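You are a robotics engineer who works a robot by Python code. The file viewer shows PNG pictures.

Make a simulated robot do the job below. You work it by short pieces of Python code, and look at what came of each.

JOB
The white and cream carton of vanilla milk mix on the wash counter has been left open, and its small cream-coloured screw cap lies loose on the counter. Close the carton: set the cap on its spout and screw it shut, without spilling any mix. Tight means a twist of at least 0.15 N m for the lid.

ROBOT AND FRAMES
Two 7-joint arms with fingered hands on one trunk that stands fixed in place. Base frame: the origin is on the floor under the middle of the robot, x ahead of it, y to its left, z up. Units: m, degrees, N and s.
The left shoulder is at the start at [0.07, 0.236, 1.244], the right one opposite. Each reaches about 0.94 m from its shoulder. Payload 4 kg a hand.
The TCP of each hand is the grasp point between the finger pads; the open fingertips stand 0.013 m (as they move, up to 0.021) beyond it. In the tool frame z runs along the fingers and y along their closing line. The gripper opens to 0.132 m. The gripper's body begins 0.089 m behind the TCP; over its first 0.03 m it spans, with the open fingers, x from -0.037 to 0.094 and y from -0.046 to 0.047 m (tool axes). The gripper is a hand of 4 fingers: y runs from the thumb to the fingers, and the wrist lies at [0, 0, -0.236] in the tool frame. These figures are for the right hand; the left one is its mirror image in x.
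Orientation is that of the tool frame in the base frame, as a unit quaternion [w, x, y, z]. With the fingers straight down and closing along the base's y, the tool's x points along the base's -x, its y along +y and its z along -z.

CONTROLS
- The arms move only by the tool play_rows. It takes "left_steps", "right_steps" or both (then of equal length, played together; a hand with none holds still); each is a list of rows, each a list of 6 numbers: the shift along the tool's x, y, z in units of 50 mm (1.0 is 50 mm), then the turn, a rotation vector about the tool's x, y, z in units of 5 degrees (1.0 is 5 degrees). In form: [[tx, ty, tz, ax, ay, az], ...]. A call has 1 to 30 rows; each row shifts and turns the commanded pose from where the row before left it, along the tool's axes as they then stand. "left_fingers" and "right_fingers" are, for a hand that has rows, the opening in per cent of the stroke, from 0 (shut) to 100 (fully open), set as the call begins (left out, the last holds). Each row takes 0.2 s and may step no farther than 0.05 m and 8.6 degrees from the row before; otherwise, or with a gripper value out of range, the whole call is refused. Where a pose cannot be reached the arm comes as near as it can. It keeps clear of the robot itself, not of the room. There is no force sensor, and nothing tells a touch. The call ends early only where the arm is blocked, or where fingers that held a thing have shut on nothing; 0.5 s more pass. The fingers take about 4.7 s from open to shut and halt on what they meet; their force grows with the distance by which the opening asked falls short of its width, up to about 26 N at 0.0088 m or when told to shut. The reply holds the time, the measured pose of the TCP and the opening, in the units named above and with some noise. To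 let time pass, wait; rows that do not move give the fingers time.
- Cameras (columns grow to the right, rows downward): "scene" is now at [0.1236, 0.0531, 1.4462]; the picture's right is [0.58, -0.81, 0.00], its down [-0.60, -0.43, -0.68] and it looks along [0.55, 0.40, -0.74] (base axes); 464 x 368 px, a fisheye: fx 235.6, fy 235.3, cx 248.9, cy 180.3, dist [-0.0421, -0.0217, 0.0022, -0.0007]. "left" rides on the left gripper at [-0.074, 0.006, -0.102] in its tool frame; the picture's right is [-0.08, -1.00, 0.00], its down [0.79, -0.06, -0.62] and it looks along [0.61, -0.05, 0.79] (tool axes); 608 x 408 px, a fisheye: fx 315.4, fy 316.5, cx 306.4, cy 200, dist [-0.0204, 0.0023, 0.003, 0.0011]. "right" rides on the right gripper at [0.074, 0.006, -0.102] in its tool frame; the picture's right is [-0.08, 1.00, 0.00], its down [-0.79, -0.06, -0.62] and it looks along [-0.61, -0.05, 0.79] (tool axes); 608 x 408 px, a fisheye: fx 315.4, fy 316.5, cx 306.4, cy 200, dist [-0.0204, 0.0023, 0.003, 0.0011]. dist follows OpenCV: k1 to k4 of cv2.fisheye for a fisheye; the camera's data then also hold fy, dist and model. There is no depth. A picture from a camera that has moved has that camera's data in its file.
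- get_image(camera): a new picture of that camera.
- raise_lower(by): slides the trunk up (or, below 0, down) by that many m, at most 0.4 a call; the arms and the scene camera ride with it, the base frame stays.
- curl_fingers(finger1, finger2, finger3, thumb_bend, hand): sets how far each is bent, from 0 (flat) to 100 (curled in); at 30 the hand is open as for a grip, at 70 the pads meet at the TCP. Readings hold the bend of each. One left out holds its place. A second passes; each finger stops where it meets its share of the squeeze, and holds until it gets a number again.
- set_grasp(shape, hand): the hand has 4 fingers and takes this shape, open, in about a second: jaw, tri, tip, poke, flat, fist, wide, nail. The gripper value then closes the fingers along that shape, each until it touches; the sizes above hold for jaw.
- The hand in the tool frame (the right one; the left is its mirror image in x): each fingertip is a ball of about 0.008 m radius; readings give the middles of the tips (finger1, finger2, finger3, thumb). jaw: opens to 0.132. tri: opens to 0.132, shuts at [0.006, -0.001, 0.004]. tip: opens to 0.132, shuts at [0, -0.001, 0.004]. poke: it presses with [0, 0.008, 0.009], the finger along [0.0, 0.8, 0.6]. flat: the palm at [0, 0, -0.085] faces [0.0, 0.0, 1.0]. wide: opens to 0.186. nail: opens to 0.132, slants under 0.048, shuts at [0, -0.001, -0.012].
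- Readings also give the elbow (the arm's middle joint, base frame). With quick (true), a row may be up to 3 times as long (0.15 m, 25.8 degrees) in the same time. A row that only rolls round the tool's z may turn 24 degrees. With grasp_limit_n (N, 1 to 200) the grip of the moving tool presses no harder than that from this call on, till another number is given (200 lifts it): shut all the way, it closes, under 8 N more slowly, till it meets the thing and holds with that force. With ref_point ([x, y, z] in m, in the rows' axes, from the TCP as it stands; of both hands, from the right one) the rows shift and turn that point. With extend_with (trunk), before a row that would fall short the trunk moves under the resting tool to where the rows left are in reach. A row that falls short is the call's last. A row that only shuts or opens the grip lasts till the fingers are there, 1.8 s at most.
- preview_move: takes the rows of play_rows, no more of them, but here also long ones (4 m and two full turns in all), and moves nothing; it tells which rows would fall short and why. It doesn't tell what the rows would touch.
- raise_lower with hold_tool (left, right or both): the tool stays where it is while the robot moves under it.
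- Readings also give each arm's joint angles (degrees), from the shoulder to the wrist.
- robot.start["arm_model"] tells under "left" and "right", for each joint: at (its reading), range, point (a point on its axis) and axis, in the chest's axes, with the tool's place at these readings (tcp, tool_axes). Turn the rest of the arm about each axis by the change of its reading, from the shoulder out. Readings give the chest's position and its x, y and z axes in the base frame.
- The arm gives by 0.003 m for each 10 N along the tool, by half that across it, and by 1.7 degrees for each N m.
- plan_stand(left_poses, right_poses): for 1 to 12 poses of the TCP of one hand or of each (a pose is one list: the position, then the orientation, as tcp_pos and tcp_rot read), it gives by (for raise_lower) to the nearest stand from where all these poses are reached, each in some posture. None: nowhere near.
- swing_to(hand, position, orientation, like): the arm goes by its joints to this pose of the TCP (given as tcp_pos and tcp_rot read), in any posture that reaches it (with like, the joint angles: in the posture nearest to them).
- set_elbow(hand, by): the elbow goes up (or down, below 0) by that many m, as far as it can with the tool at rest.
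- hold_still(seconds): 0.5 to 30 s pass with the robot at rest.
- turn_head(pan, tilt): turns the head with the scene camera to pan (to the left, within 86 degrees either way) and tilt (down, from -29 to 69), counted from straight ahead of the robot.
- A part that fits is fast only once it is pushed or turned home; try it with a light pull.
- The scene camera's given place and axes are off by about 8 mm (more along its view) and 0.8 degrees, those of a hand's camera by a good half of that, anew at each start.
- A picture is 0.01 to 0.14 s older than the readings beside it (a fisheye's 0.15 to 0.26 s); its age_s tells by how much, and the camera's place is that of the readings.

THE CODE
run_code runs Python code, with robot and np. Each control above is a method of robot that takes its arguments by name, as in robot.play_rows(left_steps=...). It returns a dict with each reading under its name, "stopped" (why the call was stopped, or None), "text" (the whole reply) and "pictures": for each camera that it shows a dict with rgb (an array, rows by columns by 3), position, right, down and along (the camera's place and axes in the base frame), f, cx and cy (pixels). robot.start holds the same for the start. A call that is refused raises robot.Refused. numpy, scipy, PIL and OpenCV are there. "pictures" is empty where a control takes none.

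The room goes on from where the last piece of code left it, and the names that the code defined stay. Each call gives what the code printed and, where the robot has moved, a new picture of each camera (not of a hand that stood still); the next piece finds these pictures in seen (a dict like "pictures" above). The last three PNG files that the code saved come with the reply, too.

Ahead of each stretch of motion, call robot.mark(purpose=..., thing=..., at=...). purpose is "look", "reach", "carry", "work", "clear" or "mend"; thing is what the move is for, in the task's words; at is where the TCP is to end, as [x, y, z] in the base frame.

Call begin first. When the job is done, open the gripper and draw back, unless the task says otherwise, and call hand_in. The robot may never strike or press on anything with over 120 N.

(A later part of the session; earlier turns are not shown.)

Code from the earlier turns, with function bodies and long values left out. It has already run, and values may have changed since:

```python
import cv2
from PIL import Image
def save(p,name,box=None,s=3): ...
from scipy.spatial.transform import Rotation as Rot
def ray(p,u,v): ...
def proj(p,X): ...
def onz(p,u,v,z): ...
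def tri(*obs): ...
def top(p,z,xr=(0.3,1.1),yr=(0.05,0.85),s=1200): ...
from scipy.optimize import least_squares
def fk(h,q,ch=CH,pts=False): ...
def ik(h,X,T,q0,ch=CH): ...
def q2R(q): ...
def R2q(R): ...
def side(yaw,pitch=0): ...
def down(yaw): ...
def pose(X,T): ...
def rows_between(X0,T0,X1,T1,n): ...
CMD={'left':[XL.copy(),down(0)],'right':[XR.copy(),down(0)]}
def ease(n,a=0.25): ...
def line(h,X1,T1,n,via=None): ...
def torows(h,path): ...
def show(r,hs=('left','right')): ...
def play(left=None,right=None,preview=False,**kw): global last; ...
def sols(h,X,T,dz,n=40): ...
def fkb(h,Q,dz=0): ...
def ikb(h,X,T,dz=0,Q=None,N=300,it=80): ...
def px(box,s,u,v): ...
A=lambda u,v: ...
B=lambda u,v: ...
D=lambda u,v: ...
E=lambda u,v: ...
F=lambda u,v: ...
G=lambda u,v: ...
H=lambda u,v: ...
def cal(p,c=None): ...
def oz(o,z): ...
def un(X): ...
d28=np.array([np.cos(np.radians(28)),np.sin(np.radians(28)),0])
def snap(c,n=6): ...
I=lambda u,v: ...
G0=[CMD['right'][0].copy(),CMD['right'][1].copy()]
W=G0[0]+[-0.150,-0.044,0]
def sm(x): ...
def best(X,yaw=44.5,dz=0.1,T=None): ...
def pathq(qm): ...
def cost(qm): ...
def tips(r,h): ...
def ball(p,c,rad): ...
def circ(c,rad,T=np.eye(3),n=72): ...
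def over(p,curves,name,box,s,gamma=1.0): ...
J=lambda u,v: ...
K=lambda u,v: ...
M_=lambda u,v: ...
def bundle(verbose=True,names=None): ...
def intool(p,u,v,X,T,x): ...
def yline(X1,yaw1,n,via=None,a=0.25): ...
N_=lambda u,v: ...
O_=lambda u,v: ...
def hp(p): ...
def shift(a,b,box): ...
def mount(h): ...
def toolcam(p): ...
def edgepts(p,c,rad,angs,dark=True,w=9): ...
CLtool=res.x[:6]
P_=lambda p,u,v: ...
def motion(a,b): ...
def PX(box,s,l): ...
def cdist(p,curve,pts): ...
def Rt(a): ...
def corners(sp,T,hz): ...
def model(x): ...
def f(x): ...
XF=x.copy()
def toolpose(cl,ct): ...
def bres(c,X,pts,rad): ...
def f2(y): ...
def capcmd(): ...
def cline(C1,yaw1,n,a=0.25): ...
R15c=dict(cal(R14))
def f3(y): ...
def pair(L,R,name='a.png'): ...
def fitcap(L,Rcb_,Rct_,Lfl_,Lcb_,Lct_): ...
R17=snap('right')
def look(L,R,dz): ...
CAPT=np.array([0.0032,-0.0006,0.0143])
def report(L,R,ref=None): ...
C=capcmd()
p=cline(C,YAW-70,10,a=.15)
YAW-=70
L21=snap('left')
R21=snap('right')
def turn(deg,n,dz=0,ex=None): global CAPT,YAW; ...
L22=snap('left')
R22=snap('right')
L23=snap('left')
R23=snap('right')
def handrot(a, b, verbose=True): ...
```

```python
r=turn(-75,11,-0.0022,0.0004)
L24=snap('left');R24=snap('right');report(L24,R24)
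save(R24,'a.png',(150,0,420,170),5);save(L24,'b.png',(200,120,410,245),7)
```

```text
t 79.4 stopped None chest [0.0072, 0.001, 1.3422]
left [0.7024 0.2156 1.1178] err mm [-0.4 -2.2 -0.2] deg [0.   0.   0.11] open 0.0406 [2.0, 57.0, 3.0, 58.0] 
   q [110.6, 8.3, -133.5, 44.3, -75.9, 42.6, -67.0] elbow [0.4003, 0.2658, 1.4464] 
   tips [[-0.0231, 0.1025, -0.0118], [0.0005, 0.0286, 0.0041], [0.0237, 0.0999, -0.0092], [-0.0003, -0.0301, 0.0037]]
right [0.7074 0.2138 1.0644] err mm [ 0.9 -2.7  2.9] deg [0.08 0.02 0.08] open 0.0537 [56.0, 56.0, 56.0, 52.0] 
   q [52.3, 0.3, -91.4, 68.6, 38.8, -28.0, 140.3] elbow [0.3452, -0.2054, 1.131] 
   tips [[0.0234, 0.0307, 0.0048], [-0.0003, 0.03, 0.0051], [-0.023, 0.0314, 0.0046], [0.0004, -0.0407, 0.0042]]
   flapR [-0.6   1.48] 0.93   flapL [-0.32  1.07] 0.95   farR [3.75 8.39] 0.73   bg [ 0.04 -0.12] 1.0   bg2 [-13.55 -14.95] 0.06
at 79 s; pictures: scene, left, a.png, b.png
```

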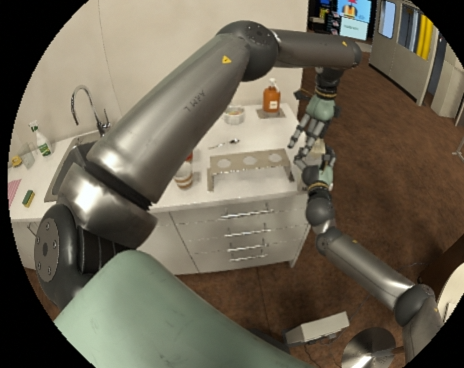

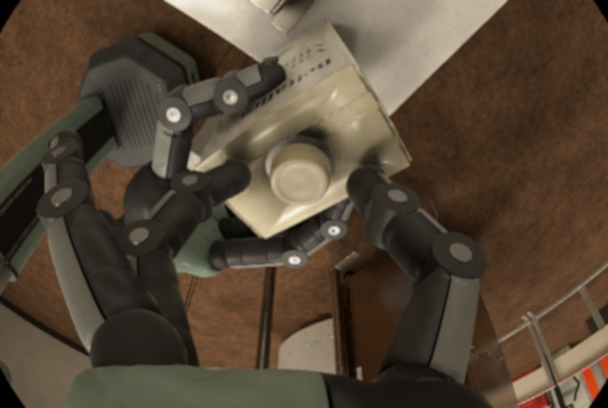

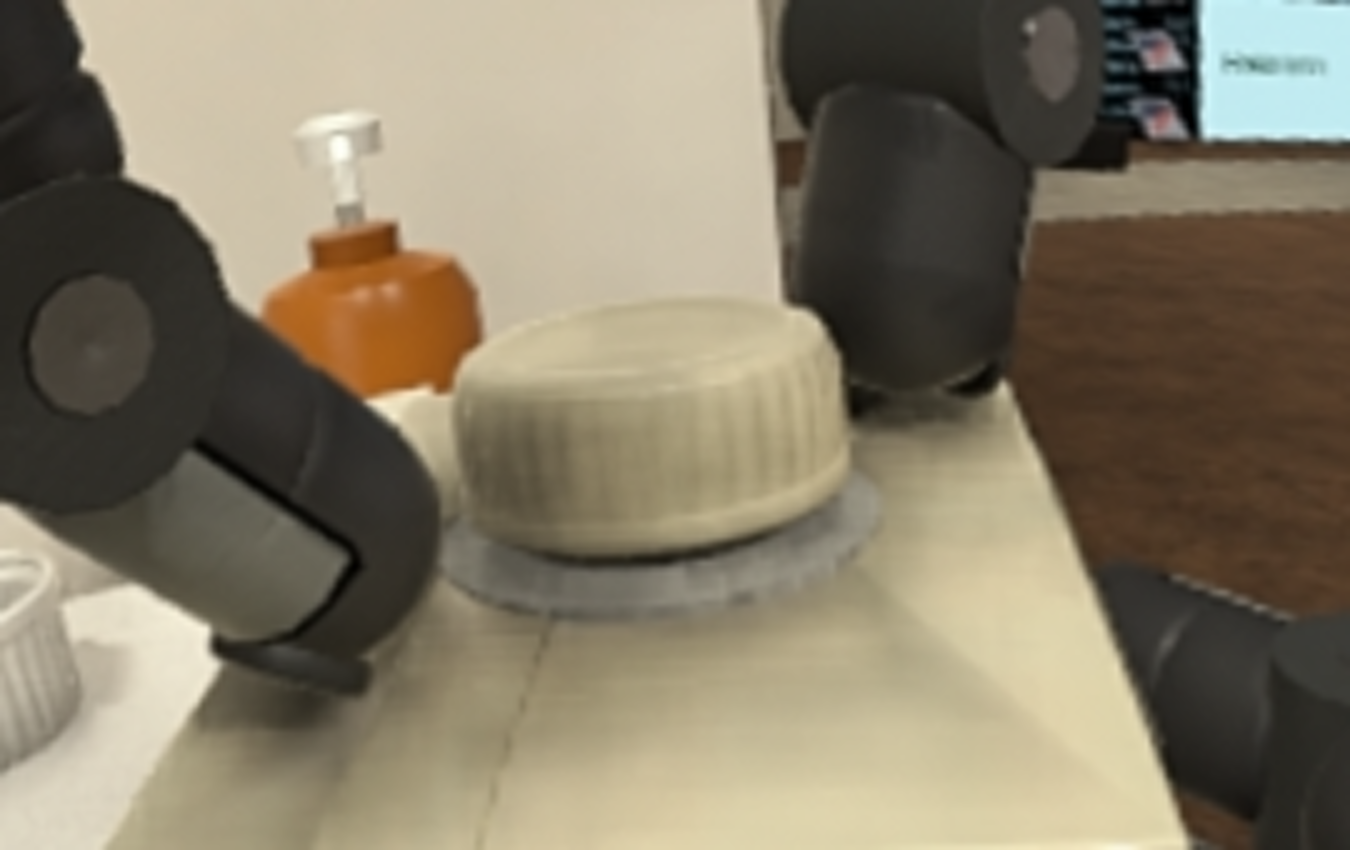

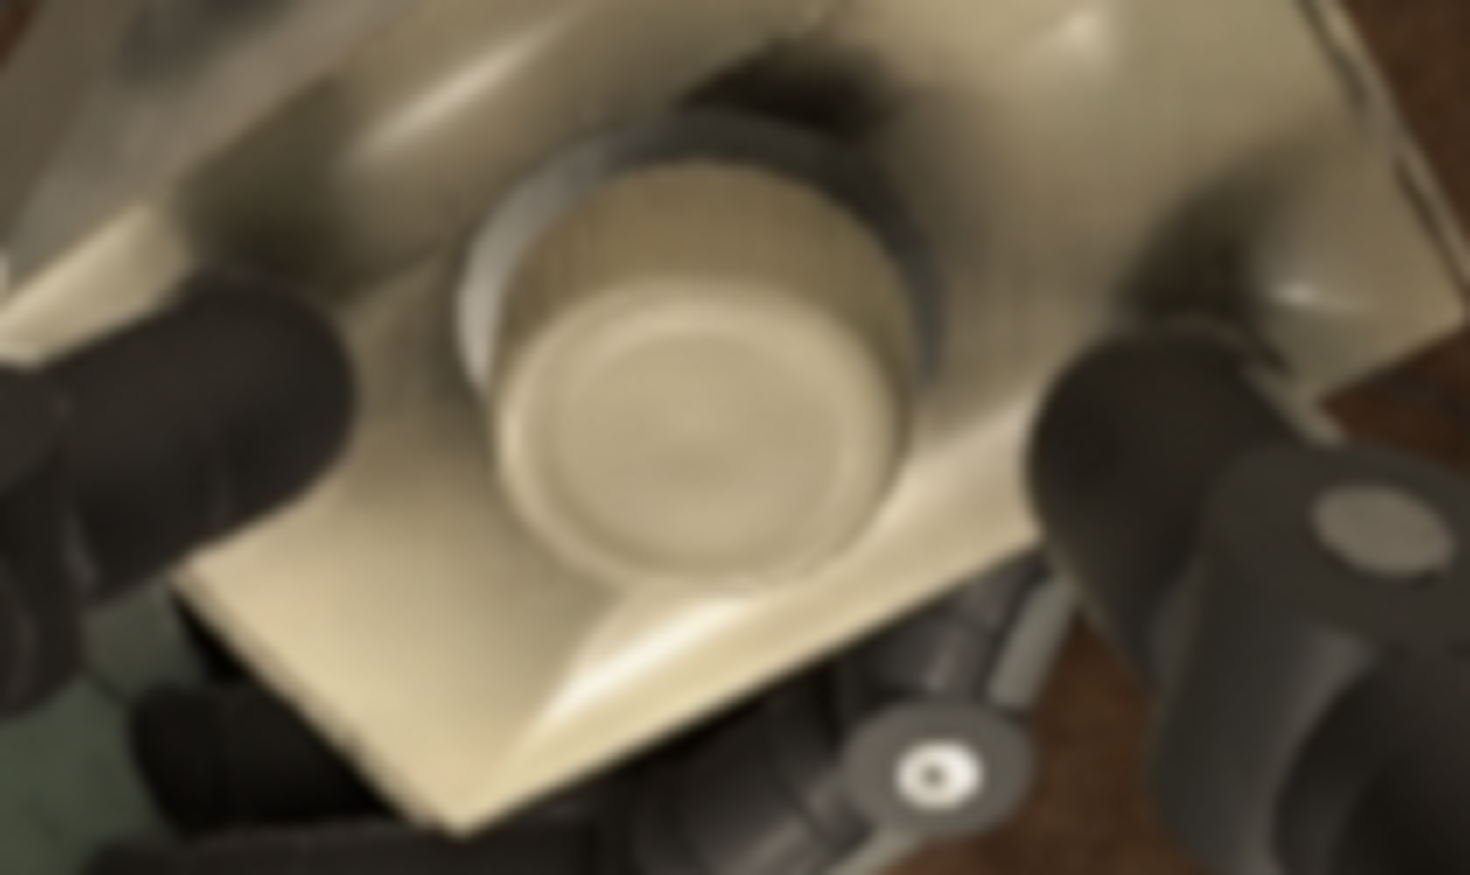

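```python
RB2=((150,0),5);LB2=((200,120),7)
Rf2b=PX(*RB2,[(415,450),(435,495),(441,540),(430,585),(400,630),(370,652)])
Rthb=PX(*RB2,[(800,290),(850,372),(890,388),(930,388),(975,368),(1003,335),(1017,280)])
Lf2b=PX(*LB2,[(290,290),(335,330),(355,385),(345,440),(310,485)]);Lthb=PX(*LB2,[(1045,545),(1028,470),(1040,405),(1080,355),(1130,333)])
Rcbb=PX(*RB2,[(465,520),(520,545),(600,555),(680,552),(760,535),(825,503),(850,468)]);Rctb=PX(*RB2,[(465,360),(520,325),(600,303),(700,295),(780,302),(820,320)])
Lcbb=PX(*LB2,[(520,270),(570,205),(640,167),(710,160),(790,178),(860,228),(905,305)]);Lctb=PX(*LB2,[(495,440),(525,520),(600,582),(790,588),(870,530),(905,440)])
def fit_open(L,Rf2,Rth,Lf2,Lth,Rcb,Rct,Lcb,Lct):
    def f4(y):
        x=XF.copy();x[6:9]=y[:3];x[9:11]=XF[3:5];m=model(x);cl=cal(L,CLtool+np.r_[0,0,0,XF[21:24]]+y[3:9]);a,b=y[9:12],y[12:15]
        return np.r_[np.r_[cdist(R15c,m['b'],Rcb),cdist(R15c,m['t'],Rct),cdist(cl,m['b'],Lcb),cdist(cl,m['t'],Lct)]/.5,y[3:6]/.002,y[6:9]/np.radians(.3),
          bres(R15c,a,Rf2,.0078),bres(cl,a,Lf2,.0078),bres(R15c,b,Rth,.0095),bres(cl,b,Lth,.0095)]
    Td=down(YAW);c0=XF[:3]+[0,0,-.008]
    res=least_squares(f4,np.r_[c0,np.zeros(6),c0+Td@[0,.029,-.008],c0+Td@[0,-.03,-.009]],x_scale=.001,loss='soft_l1',f_scale=2);y=res.x
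    print('cap',(y[:3]-XF[:3])*1000,'f2',Td.T@(y[9:12]-y[:3])*1000,'thumb',Td.T@(y[12:15]-y[:3])*1000,res.fun.std())
fit_open(L24,Rf2b,Rthb,Lf2b,Lthb,Rcbb,Rctb,Lcbb,Lctb)
```

```text
cap [-2.1844 -1.4009 -6.9837] f2 [ 0.9743 29.7062 -6.9981] thumb [  0.92   -30.1034  -8.9938] 0.8718009539921324
at 79 s; pictures: none, as the robot has not moved
```

```python
r=play([tuple(CMD['left'])]*3,left_fingers=0,grasp_limit_n=26)
L25=snap('left');R25=snap('right');report(L25,R25,R24)
r=turn(22,5,0)
L26=snap('left');R26=snap('right');report(L26,R26,R24)
pair(L25,R25,'a.png');pair(L26,R26,'b.png')
```

```text
t 81.9 stopped None chest [0.0073, 0.0011, 1.3422]
left [0.7031 0.2157 1.1167] err mm [ 0.3 -2.1 -1.3] deg [ 0.    0.   -0.05] open 0.0221 [24.0, 64.0, 17.0, 64.0] 
   q [110.5, 8.3, -133.6, 44.3, -75.9, 42.6, -67.1] elbow [0.4066, 0.2633, 1.445] 
   tips [[-0.0231, 0.0802, 0.0025], [0.0, 0.018, 0.0053], [0.0219, 0.0849, 0.001], [-0.0002, -0.0191, 0.0022]]
right [0.707  0.2137 1.0644] err mm [ 0.5 -2.8  2.9] deg [0.08 0.02 0.08] open 0.0537 [56.0, 56.0, 56.0, 52.0] 
   q [52.3, 0.4, -91.4, 68.7, 38.8, -28.0, 140.3] elbow [0.3461, -0.2075, 1.1299] 
   tips [[0.0234, 0.0307, 0.0048], [-0.0003, 0.03, 0.0051], [-0.023, 0.0314, 0.0046], [0.0004, -0.0407, 0.0042]]
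   flapR [0.09 0.37] 0.99   flapL [-0.08  0.39] 0.98   farR [-3.59 -8.51] 0.53   bg [0.22 0.23] 1.0   bg2 fail
t 83.2 stopped None chest [0.0076, 0.001, 1.3422]
left [0.7028 0.2161 1.1169] err mm [-0.2 -1.9 -1.1] deg [-0.01  0.26  0.75] open 0.0221 [24.0, 64.0, 17.0, 64.0] 
   q [112.6, 8.1, -138.6, 47.8, -70.5, 46.3, -83.8] elbow [0.3982, 0.2633, 1.4552] 
   tips [[-0.0231, 0.0802, 0.0025], [0.0, 0.018, 0.0053], [0.023, 0.0863, 0.0013], [-0.0002, -0.0191, 0.0022]]
right [0.7074 0.2137 1.0647] err mm [ 0.9 -2.8  3.2] deg [-0.08 -0.02 -0.43] open 0.0538 [56.0, 56.0, 56.0, 51.0] 
   q [52.2, 0.1, -91.5, 68.5, 39.3, -28.5, 139.9] elbow [0.3433, -0.2054, 1.1275] 
   tips [[0.0234, 0.0307, 0.0048], [-0.0003, 0.03, 0.0051], [-0.023, 0.0314, 0.0046], [0.0004, -0.0407, 0.0042]]
   flapR [-4.86  0.38] 0.87   flapL [-2.98 -0.18] 0.84   farR [-0.97 -0.41] 0.47   bg [-2.28  0.01] 0.99   bg2 [-2.32  0.65] 0.63
at 83 s; pictures: scene, right, left, a.png, b.png
```

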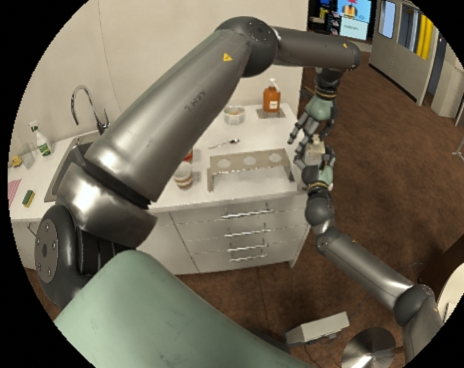

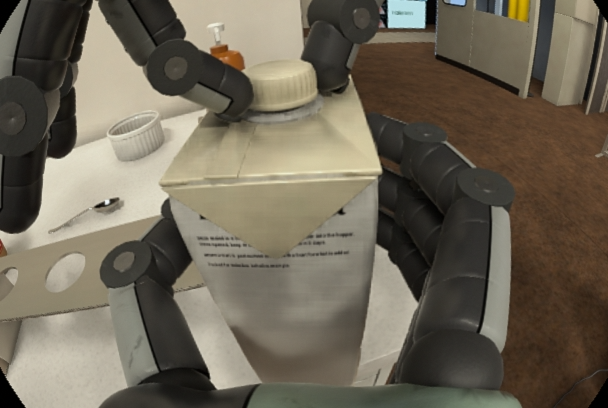

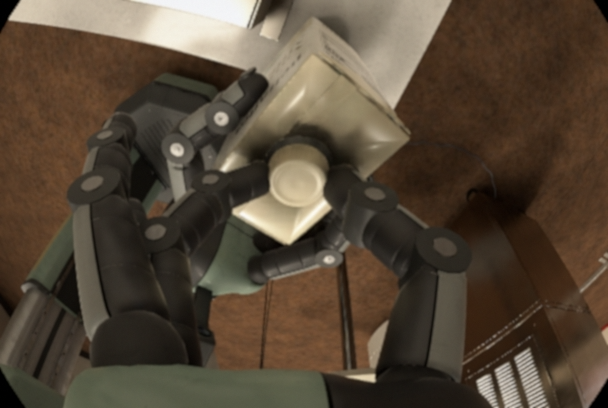

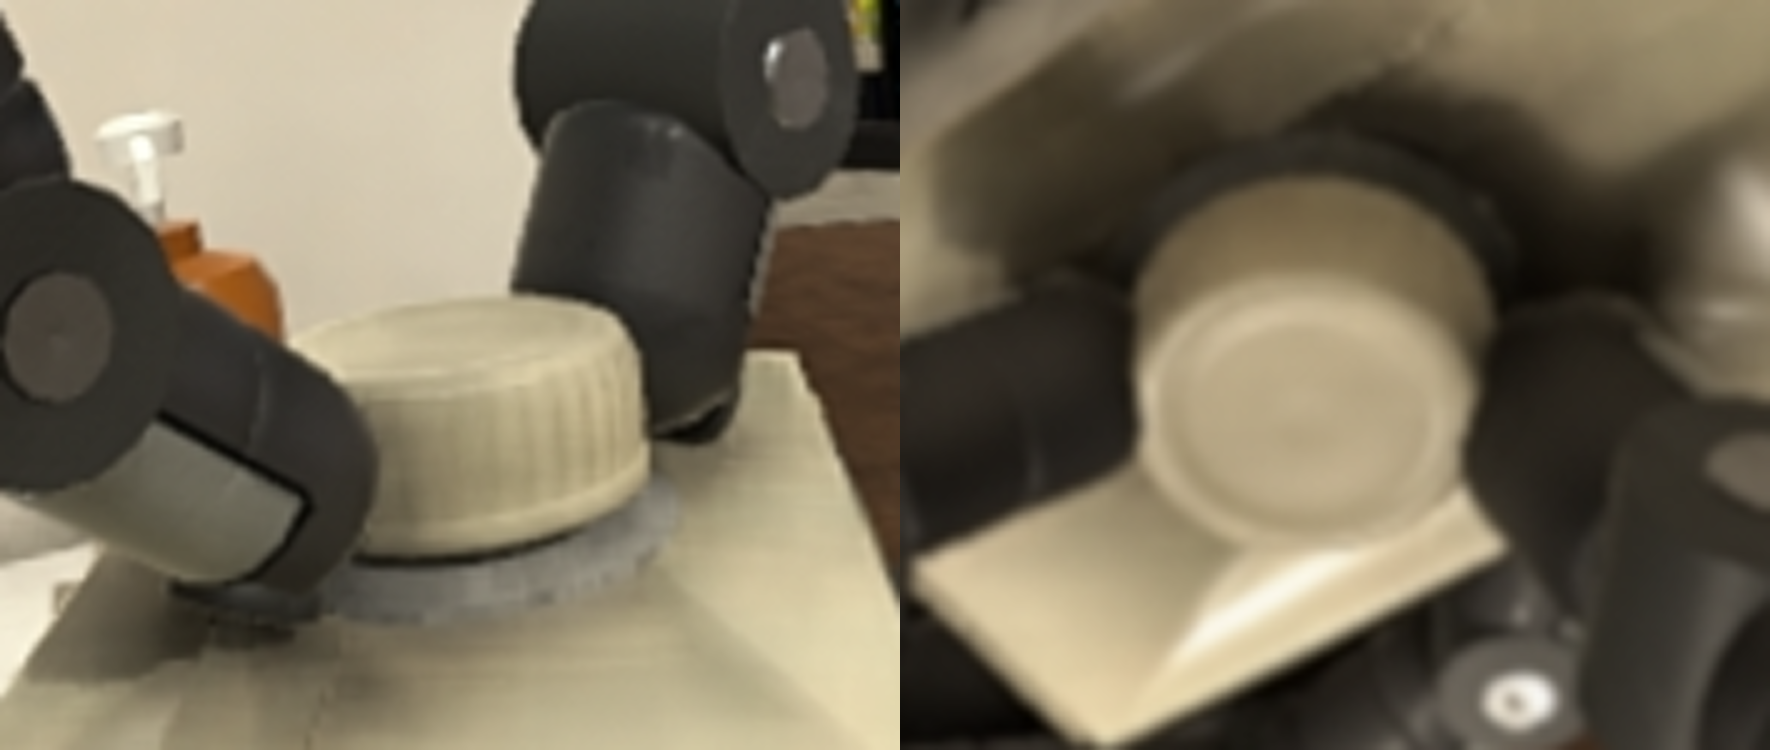

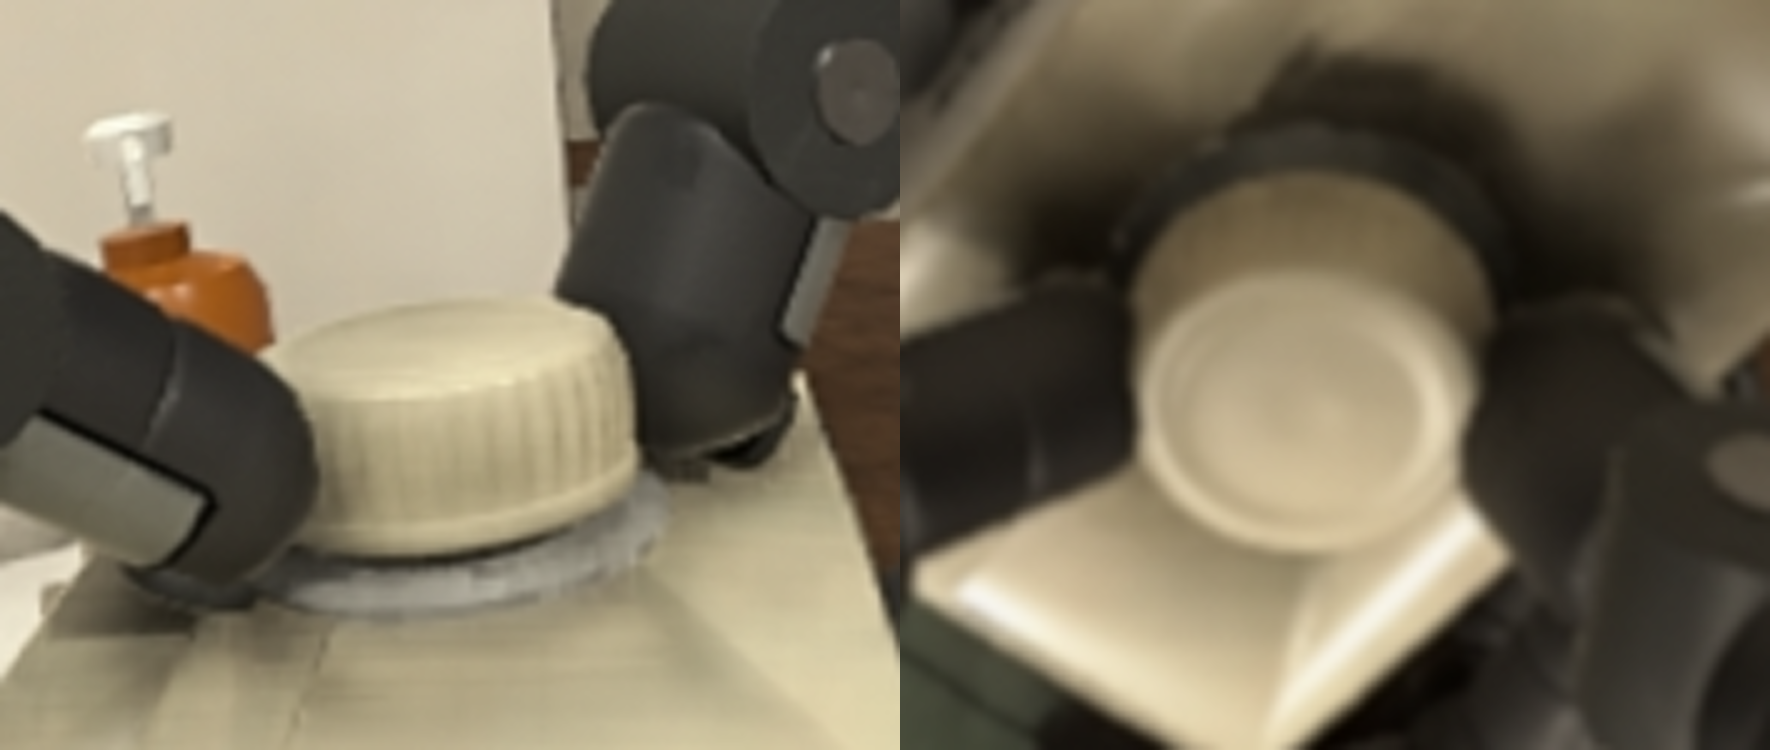

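```python
robot.mark(purpose='clear',thing='cap',at=[0.52,0.36,1.27])
r=play([tuple(CMD['left'])]*2,left_fingers=40)
L27=snap('left');R27=snap('right');report(L27,R27,R24);handrot(L26,L27)
Image.fromarray(np.vstack([cv2.resize(p['rgb'][50:135,215:345],None,fx=8,fy=8,interpolation=cv2.INTER_CUBIC) for p in (R24,R27)])).save('a.png')
```

```text
t 85.4 stopped None chest [0.0071, 0.001, 1.3422]
left [0.7025 0.2163 1.1196] err mm [-0.5 -1.7  1.6] deg [-0.17  0.3  -0.01] open 0.0529 [2.0, 54.0, 5.0, 54.0] 
   q [112.8, 8.0, -138.8, 47.8, -70.4, 46.7, -84.4] elbow [0.3981, 0.2629, 1.4554] 
   tips [[-0.023, 0.1021, -0.012], [-0.0003, 0.0339, 0.0047], [0.0232, 0.0985, -0.0088], [0.0003, -0.0357, 0.0026]]
right [0.7074 0.2136 1.0644] err mm [ 0.9 -2.9  2.9] deg [-0.   -0.    0.01] open 0.0537 [56.0, 56.0, 56.0, 51.0] 
   q [52.3, 0.3, -91.4, 68.6, 38.7, -28.1, 140.3] elbow [0.3433, -0.2045, 1.1285] 
   tips [[0.0234, 0.0307, 0.0048], [-0.0003, 0.03, 0.0051], [-0.023, 0.0314, 0.0046], [0.0004, -0.0407, 0.0042]]
   flapR [-2.36  0.27] 0.94   flapL [-1.48  0.17] 0.96   farR [ 3.24 11.66] 0.66   bg [-0.11 -0.22] 1.0   bg2 [-12.61   4.37] 0.64
8 shift mm [ 0.4221 -0.3956  2.343 ] rot deg [-0.1102 -0.1815 -4.1441] 6.042743352103542
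at 85 s; pictures: scene, right, left, a.png
```

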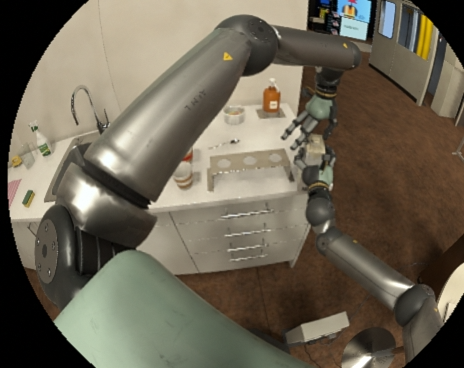

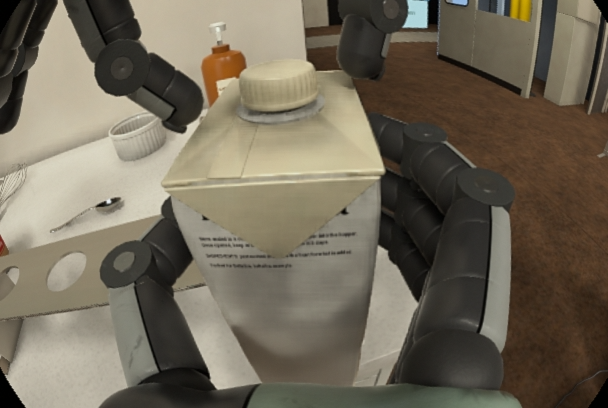

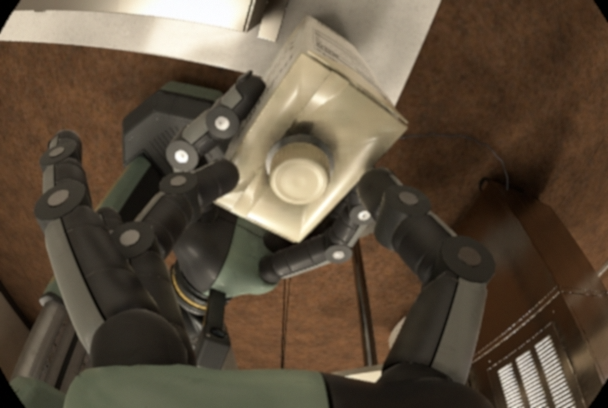

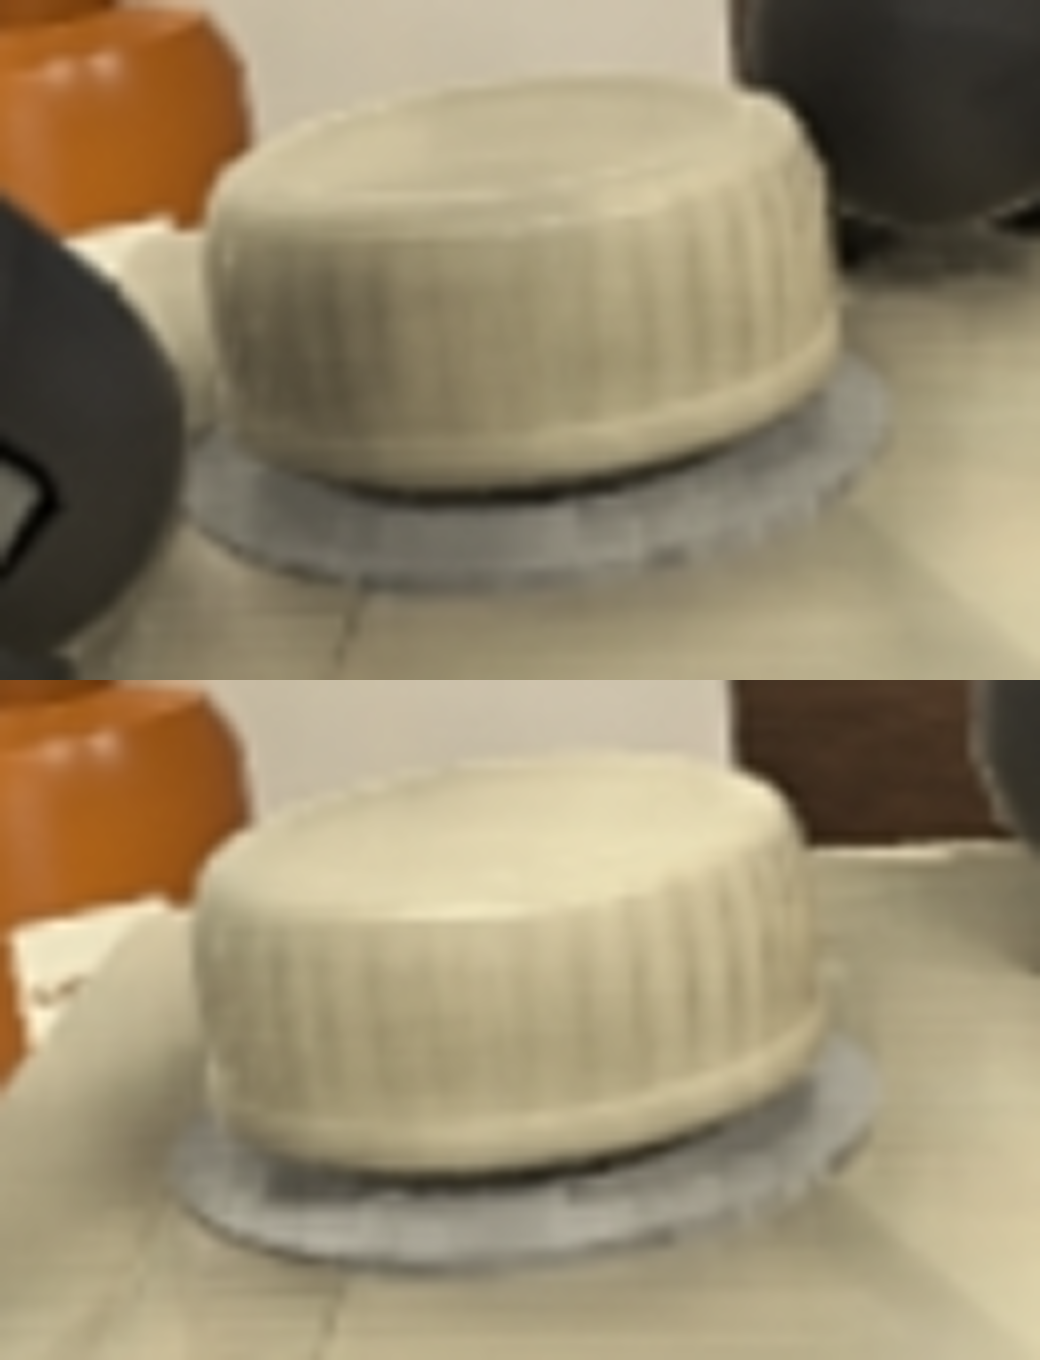

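```python
X0,T0=CMD['left']
def clearpath(X3,T3,n=14):
    c1=X0+[-0.004,0.002,0.07];c2=np.array([0.60,0.27,1.21]);rv=Rot.from_matrix(T0.T@T3).as_rotvec()
    return [((1-s)**3*X0+3*s*(1-s)**2*c1+3*s*s*(1-s)*c2+s**3*np.array(X3),T0@Rot.from_rotvec(rv*s*s).as_matrix()) for s in ease(n)]
X3=[0.46,0.35,1.27]
p=clearpath(X3,T0);print(np.array([x for x,_ in p]).round(3))
t=play(p,preview=True)
if 'every row' in t:
    robot.mark(purpose='clear',thing='cap',at=X3)
    r=play(p)
```

```text
[[0.703 0.218 1.122]
 [0.701 0.219 1.133]
 [0.695 0.222 1.147]
 [0.685 0.227 1.161]
 [0.671 0.235 1.174]
 [0.653 0.244 1.186]
 [0.633 0.255 1.198]
 [0.609 0.267 1.209]
 [0.582 0.282 1.22 ]
 [0.553 0.298 1.232]
 [0.521 0.316 1.245]
 [0.49  0.333 1.257]
 [0.468 0.345 1.267]
 [0.46  0.35  1.27 ]]
every row is in reach
left fingertips at the last pose, as now bent (base frame): [[0.386, 0.424, 1.282], [0.431, 0.368, 1.265], [0.364, 0.383, 1.279], [0.489, 0.33, 1.267]]
t 89.4 stopped None chest [0.0053, 0.002, 1.3425]
left [0.4591 0.3491 1.2696] err mm [-0.9 -0.9 -0.4] deg [-0.11  0.2   0.14] open 0.053 [2.0, 54.0, 1.0, 54.0] 
   q [158.0, 46.1, -141.0, 108.2, -84.1, 40.7, -78.7] elbow [0.1874, 0.4703, 1.5704] 
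   tips [[-0.023, 0.1021, -0.012], [-0.0003, 0.0339, 0.0047], [0.0223, 0.1022, -0.013], [0.0004, -0.0368, 0.0033]]
right [0.7074 0.2137 1.0644] err mm [ 0.9 -2.8  2.9] deg [0.06 0.1  0.06] open 0.0537 [56.0, 56.0, 56.0, 51.0] 
   q [52.3, 0.4, -91.3, 68.4, 38.6, -27.9, 140.5] elbow [0.3433, -0.2045, 1.1285] 
   tips [[0.0234, 0.0307, 0.0048], [-0.0003, 0.03, 0.0051], [-0.023, 0.0314, 0.0046], [0.0004, -0.0407, 0.0042]]
at 89 s; pictures: scene, right, left
```

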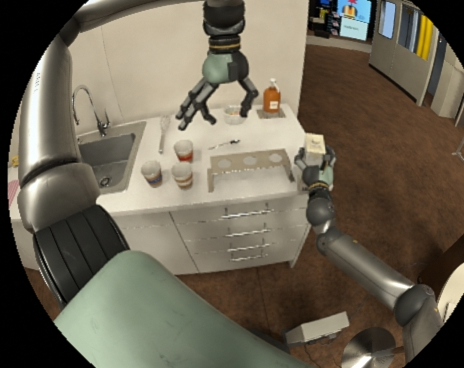

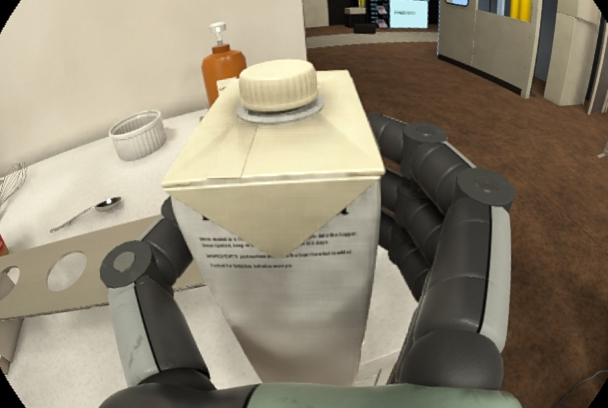

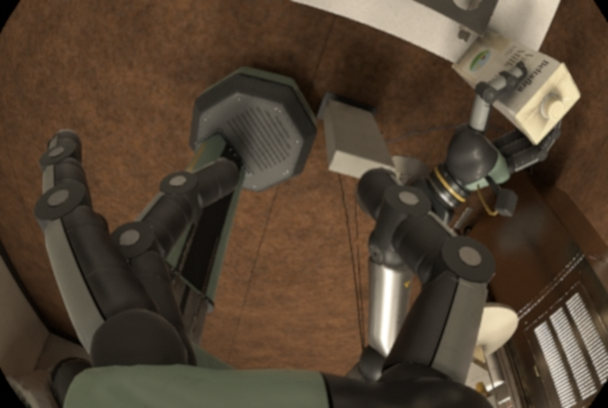

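```python
HOME=G0[0]-0.010*d28+np.array([-0.002,0.003,0])
robot.mark(purpose='carry',thing='carton',at=[float(v) for v in HOME])
r=play(None,line('right',W+[0,0,0.02],None,4))
r=robot.raise_lower(by=-0.25,hold_tool='right');CMD['left'][0]=CMD['left'][0]+[0,0,-0.25];last=r;show(r)
n=16;Xs=CMD['right'][0].copy();path=[]
for i in range(1,n+1):
    X=Xs+(HOME+[0,0,.02]-Xs)*sm(i/(n-3));X[2]=HOME[2]+0.02-0.0208*sm((i-9)/7);path.append((X,G0[1]))
t=play(None,path,preview=True)
ok=np.linalg.norm(np.array(r['right_tcp_pos'])-Xs)<0.008 and not r['stopped']
if 'every row' in t and ok: r=play(None,path)
```

```text
t 90.5 stopped None chest [0.0056, 0.0021, 1.3425]
left [0.4593 0.3494 1.2697] err mm [-0.7 -0.6 -0.3] deg [-0.11  0.2   0.14] open 0.053 [2.0, 54.0, 1.0, 54.0] 
   q [158.1, 46.1, -141.1, 108.2, -84.2, 40.7, -78.7] elbow [0.1874, 0.4703, 1.5704] 
   tips [[-0.023, 0.1021, -0.012], [-0.0003, 0.0339, 0.0047], [0.0223, 0.1022, -0.013], [0.0004, -0.0368, 0.0033]]
right [0.7054 0.2132 1.0851] err mm [-1.1 -3.3  3.1] deg [-0.1   0.06 -0.09] open 0.0534 [56.0, 56.0, 56.0, 52.0] 
   q [53.2, 1.4, -89.8, 71.8, 37.5, -30.0, 139.0] elbow [0.3494, -0.2103, 1.1354] 
   tips [[0.0234, 0.0307, 0.0048], [-0.0003, 0.03, 0.0051], [-0.023, 0.0314, 0.0046], [0.0004, -0.0407, 0.0042]]
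t 94.8 stopped None chest [0.0043, 0.0017, 1.094]
left [0.4585 0.3491 1.0213] err mm [-1.5 -0.9  1.3] deg [-0.11  0.2   0.14] open 0.053 [2.0, 54.0, 1.0, 54.0] 
   q [158.1, 46.2, -141.3, 108.4, -83.8, 40.6, -78.6] elbow [0.1883, 0.475, 1.3246] 
   tips [[-0.023, 0.1021, -0.012], [-0.0003, 0.0339, 0.0047], [0.0223, 0.1022, -0.013], [0.0004, -0.0368, 0.0033]]
right [0.705  0.2146 1.0843] err mm [-1.5 -1.9  2.3] deg [-0.06 -0.1  -0.09] open 0.0534 [56.0, 56.0, 56.0, 52.0] 
   q [67.4, 3.1, -68.7, 90.8, 12.1, -52.1, 141.3] elbow [0.3929, -0.2259, 0.9711] 
   tips [[0.0234, 0.0307, 0.0048], [-0.0003, 0.03, 0.0051], [-0.023, 0.0314, 0.0046], [0.0004, -0.0407, 0.0042]]
every row is in reach
right fingertips at the last pose, as now bent (base frame): [[0.863, 0.232, 1.087], [0.863, 0.232, 1.064], [0.863, 0.232, 1.041], [0.829, 0.294, 1.064]]
t 98.3 stopped None chest [0.0041, 0.0021, 1.0928]
left [0.4585 0.3491 1.021 ] err mm [-1.5 -0.9  1. ] deg [-0.11  0.2   0.14] open 0.053 [2.0, 54.0, 1.0, 54.0] 
   q [158.2, 46.1, -141.3, 108.4, -83.9, 40.7, -78.6] elbow [0.1869, 0.472, 1.3217] 
   tips [[-0.023, 0.1021, -0.012], [-0.0003, 0.0339, 0.0047], [0.0223, 0.1022, -0.013], [0.0004, -0.0368, 0.0033]]
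right [0.845  0.2571 1.0646] err mm [-0.7 -1.7  3.4] deg [-0.02  0.08 -0.17] open 0.0535 [56.0, 56.0, 56.0, 52.0] 
   q [75.0, -14.5, -64.1, 44.0, 6.3, -24.7, 145.0] elbow [0.3918, -0.1195, 1.0231] 
   tips [[0.0234, 0.0307, 0.0048], [-0.0003, 0.03, 0.0051], [-0.023, 0.0314, 0.0046], [0.0004, -0.0407, 0.0042]]
at 98 s; pictures: scene, right, left
```

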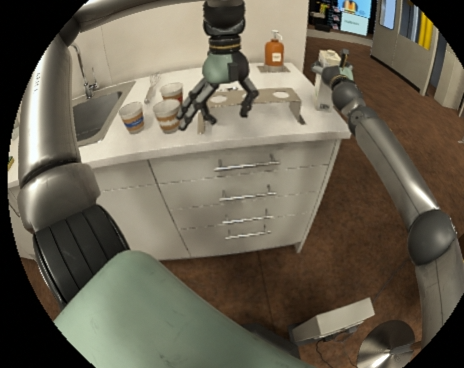

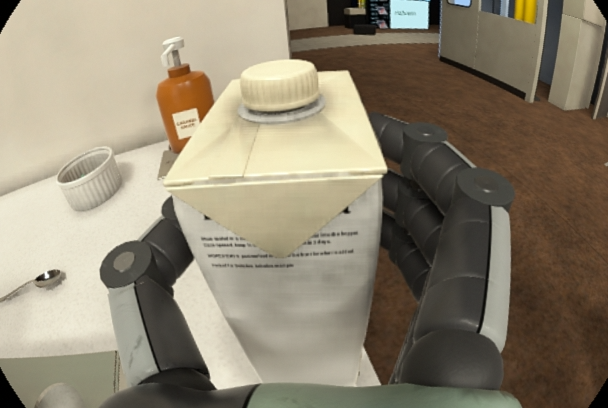

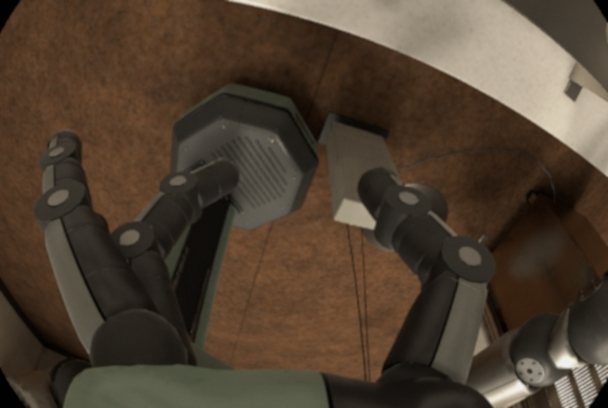

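```python
END=CMD['right'][0]-0.17*d28+[0,0,0.015]
robot.mark(purpose='clear',thing='carton',at=[float(v) for v in END])
hold=[tuple(CMD['right'])]*6
p=line('right',END,None,11)
t=play(None,hold+p,preview=True)
if 'every row' in t: r=play(None,hold+p,right_fingers=100)
RE=snap('right');SE=snap('scene')
save(RE,'a.png',(200,20,380,290),4);save(SE,'b.png',(90,20,390,170),5)
```

```text
every row is in reach
right fingertips at the last pose, as now bent (base frame): [[0.713, 0.152, 1.102], [0.713, 0.152, 1.079], [0.713, 0.152, 1.056], [0.678, 0.214, 1.079]]
t 104.1 stopped None chest [0.0021, 0.0004, 1.0919]
left [0.4583 0.3491 1.0211] err mm [-1.7 -0.9  1.1] deg [-0.11  0.2   0.14] open 0.053 [2.0, 54.0, 1.0, 54.0] 
   q [158.2, 46.0, -141.4, 108.1, -84.0, 40.8, -78.8] elbow [0.1895, 0.4716, 1.3207] 
   tips [[-0.023, 0.1021, -0.012], [-0.0003, 0.0339, 0.0047], [0.0223, 0.1022, -0.013], [0.0004, -0.0368, 0.0033]]
right [0.6928 0.1775 1.0784] err mm [-2.8 -1.5  2.2] deg [ 0.08  0.02 -0.07] open 0.1318 [30.0, 30.0, 29.0, 30.0] 
   q [64.8, 8.9, -67.3, 98.2, 11.4, -53.3, 140.8] elbow [0.3889, -0.2601, 0.9556] 
   tips [[0.0234, 0.0735, 0.0052], [0.0001, 0.0746, 0.0047], [-0.0232, 0.0736, 0.0066], [0.0001, -0.076, 0.0043]]
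at 104 s; pictures: scene, right, a.png, b.png
```

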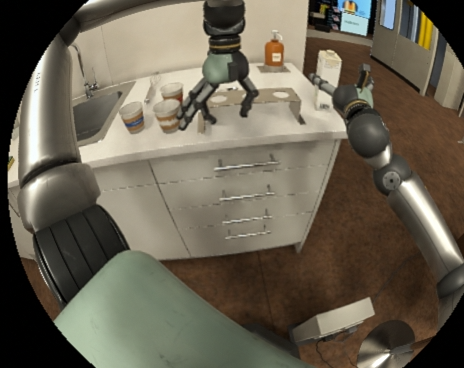

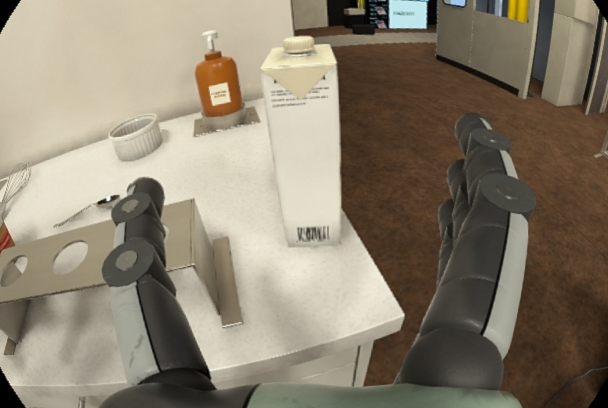

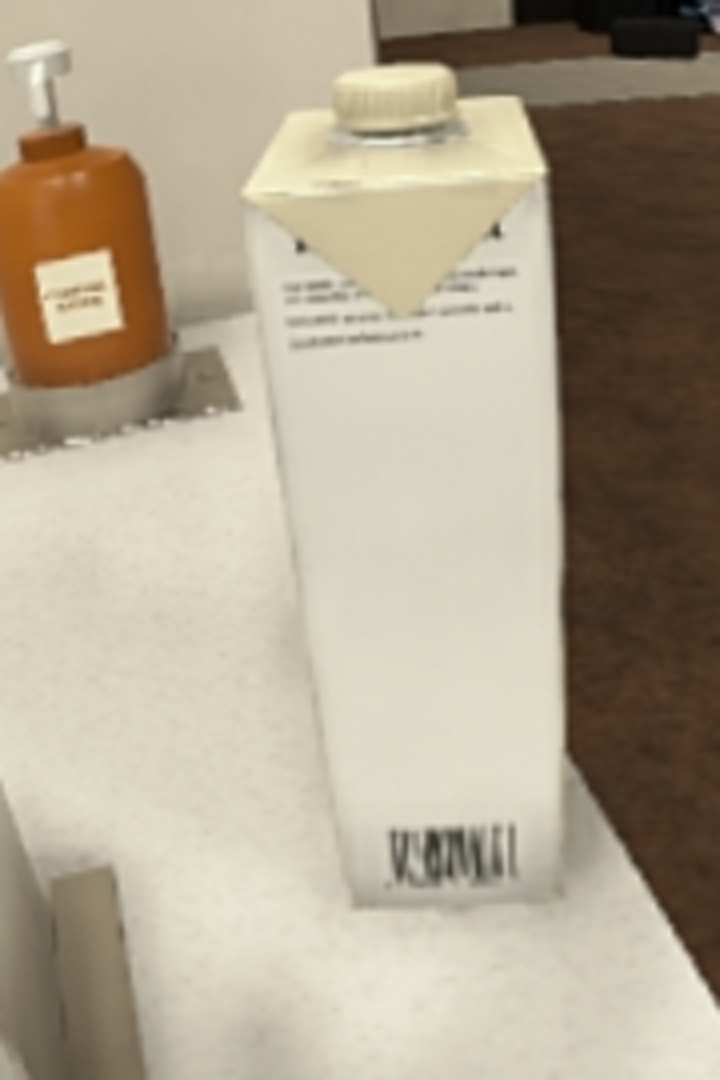

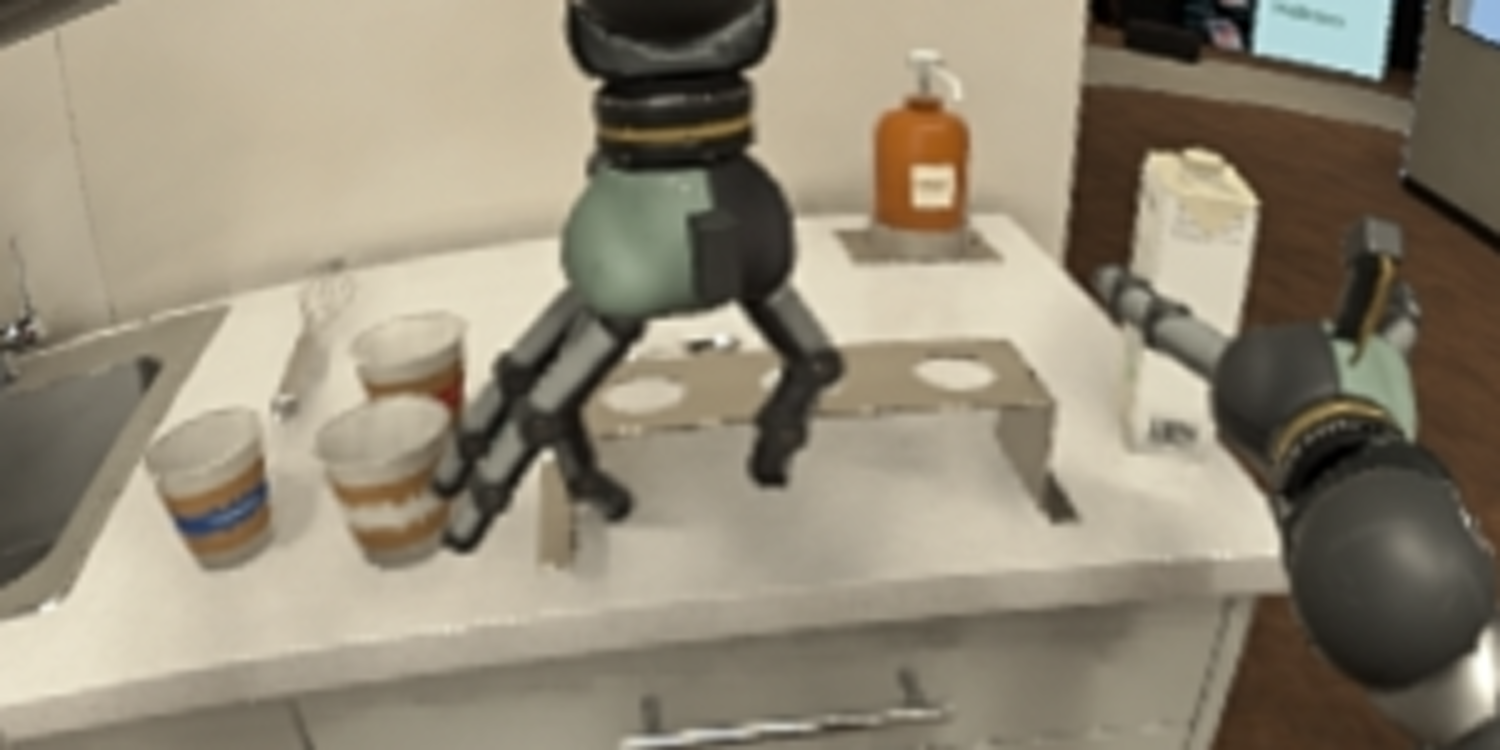

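Request:
hand_in()

```text
Handed in.
```

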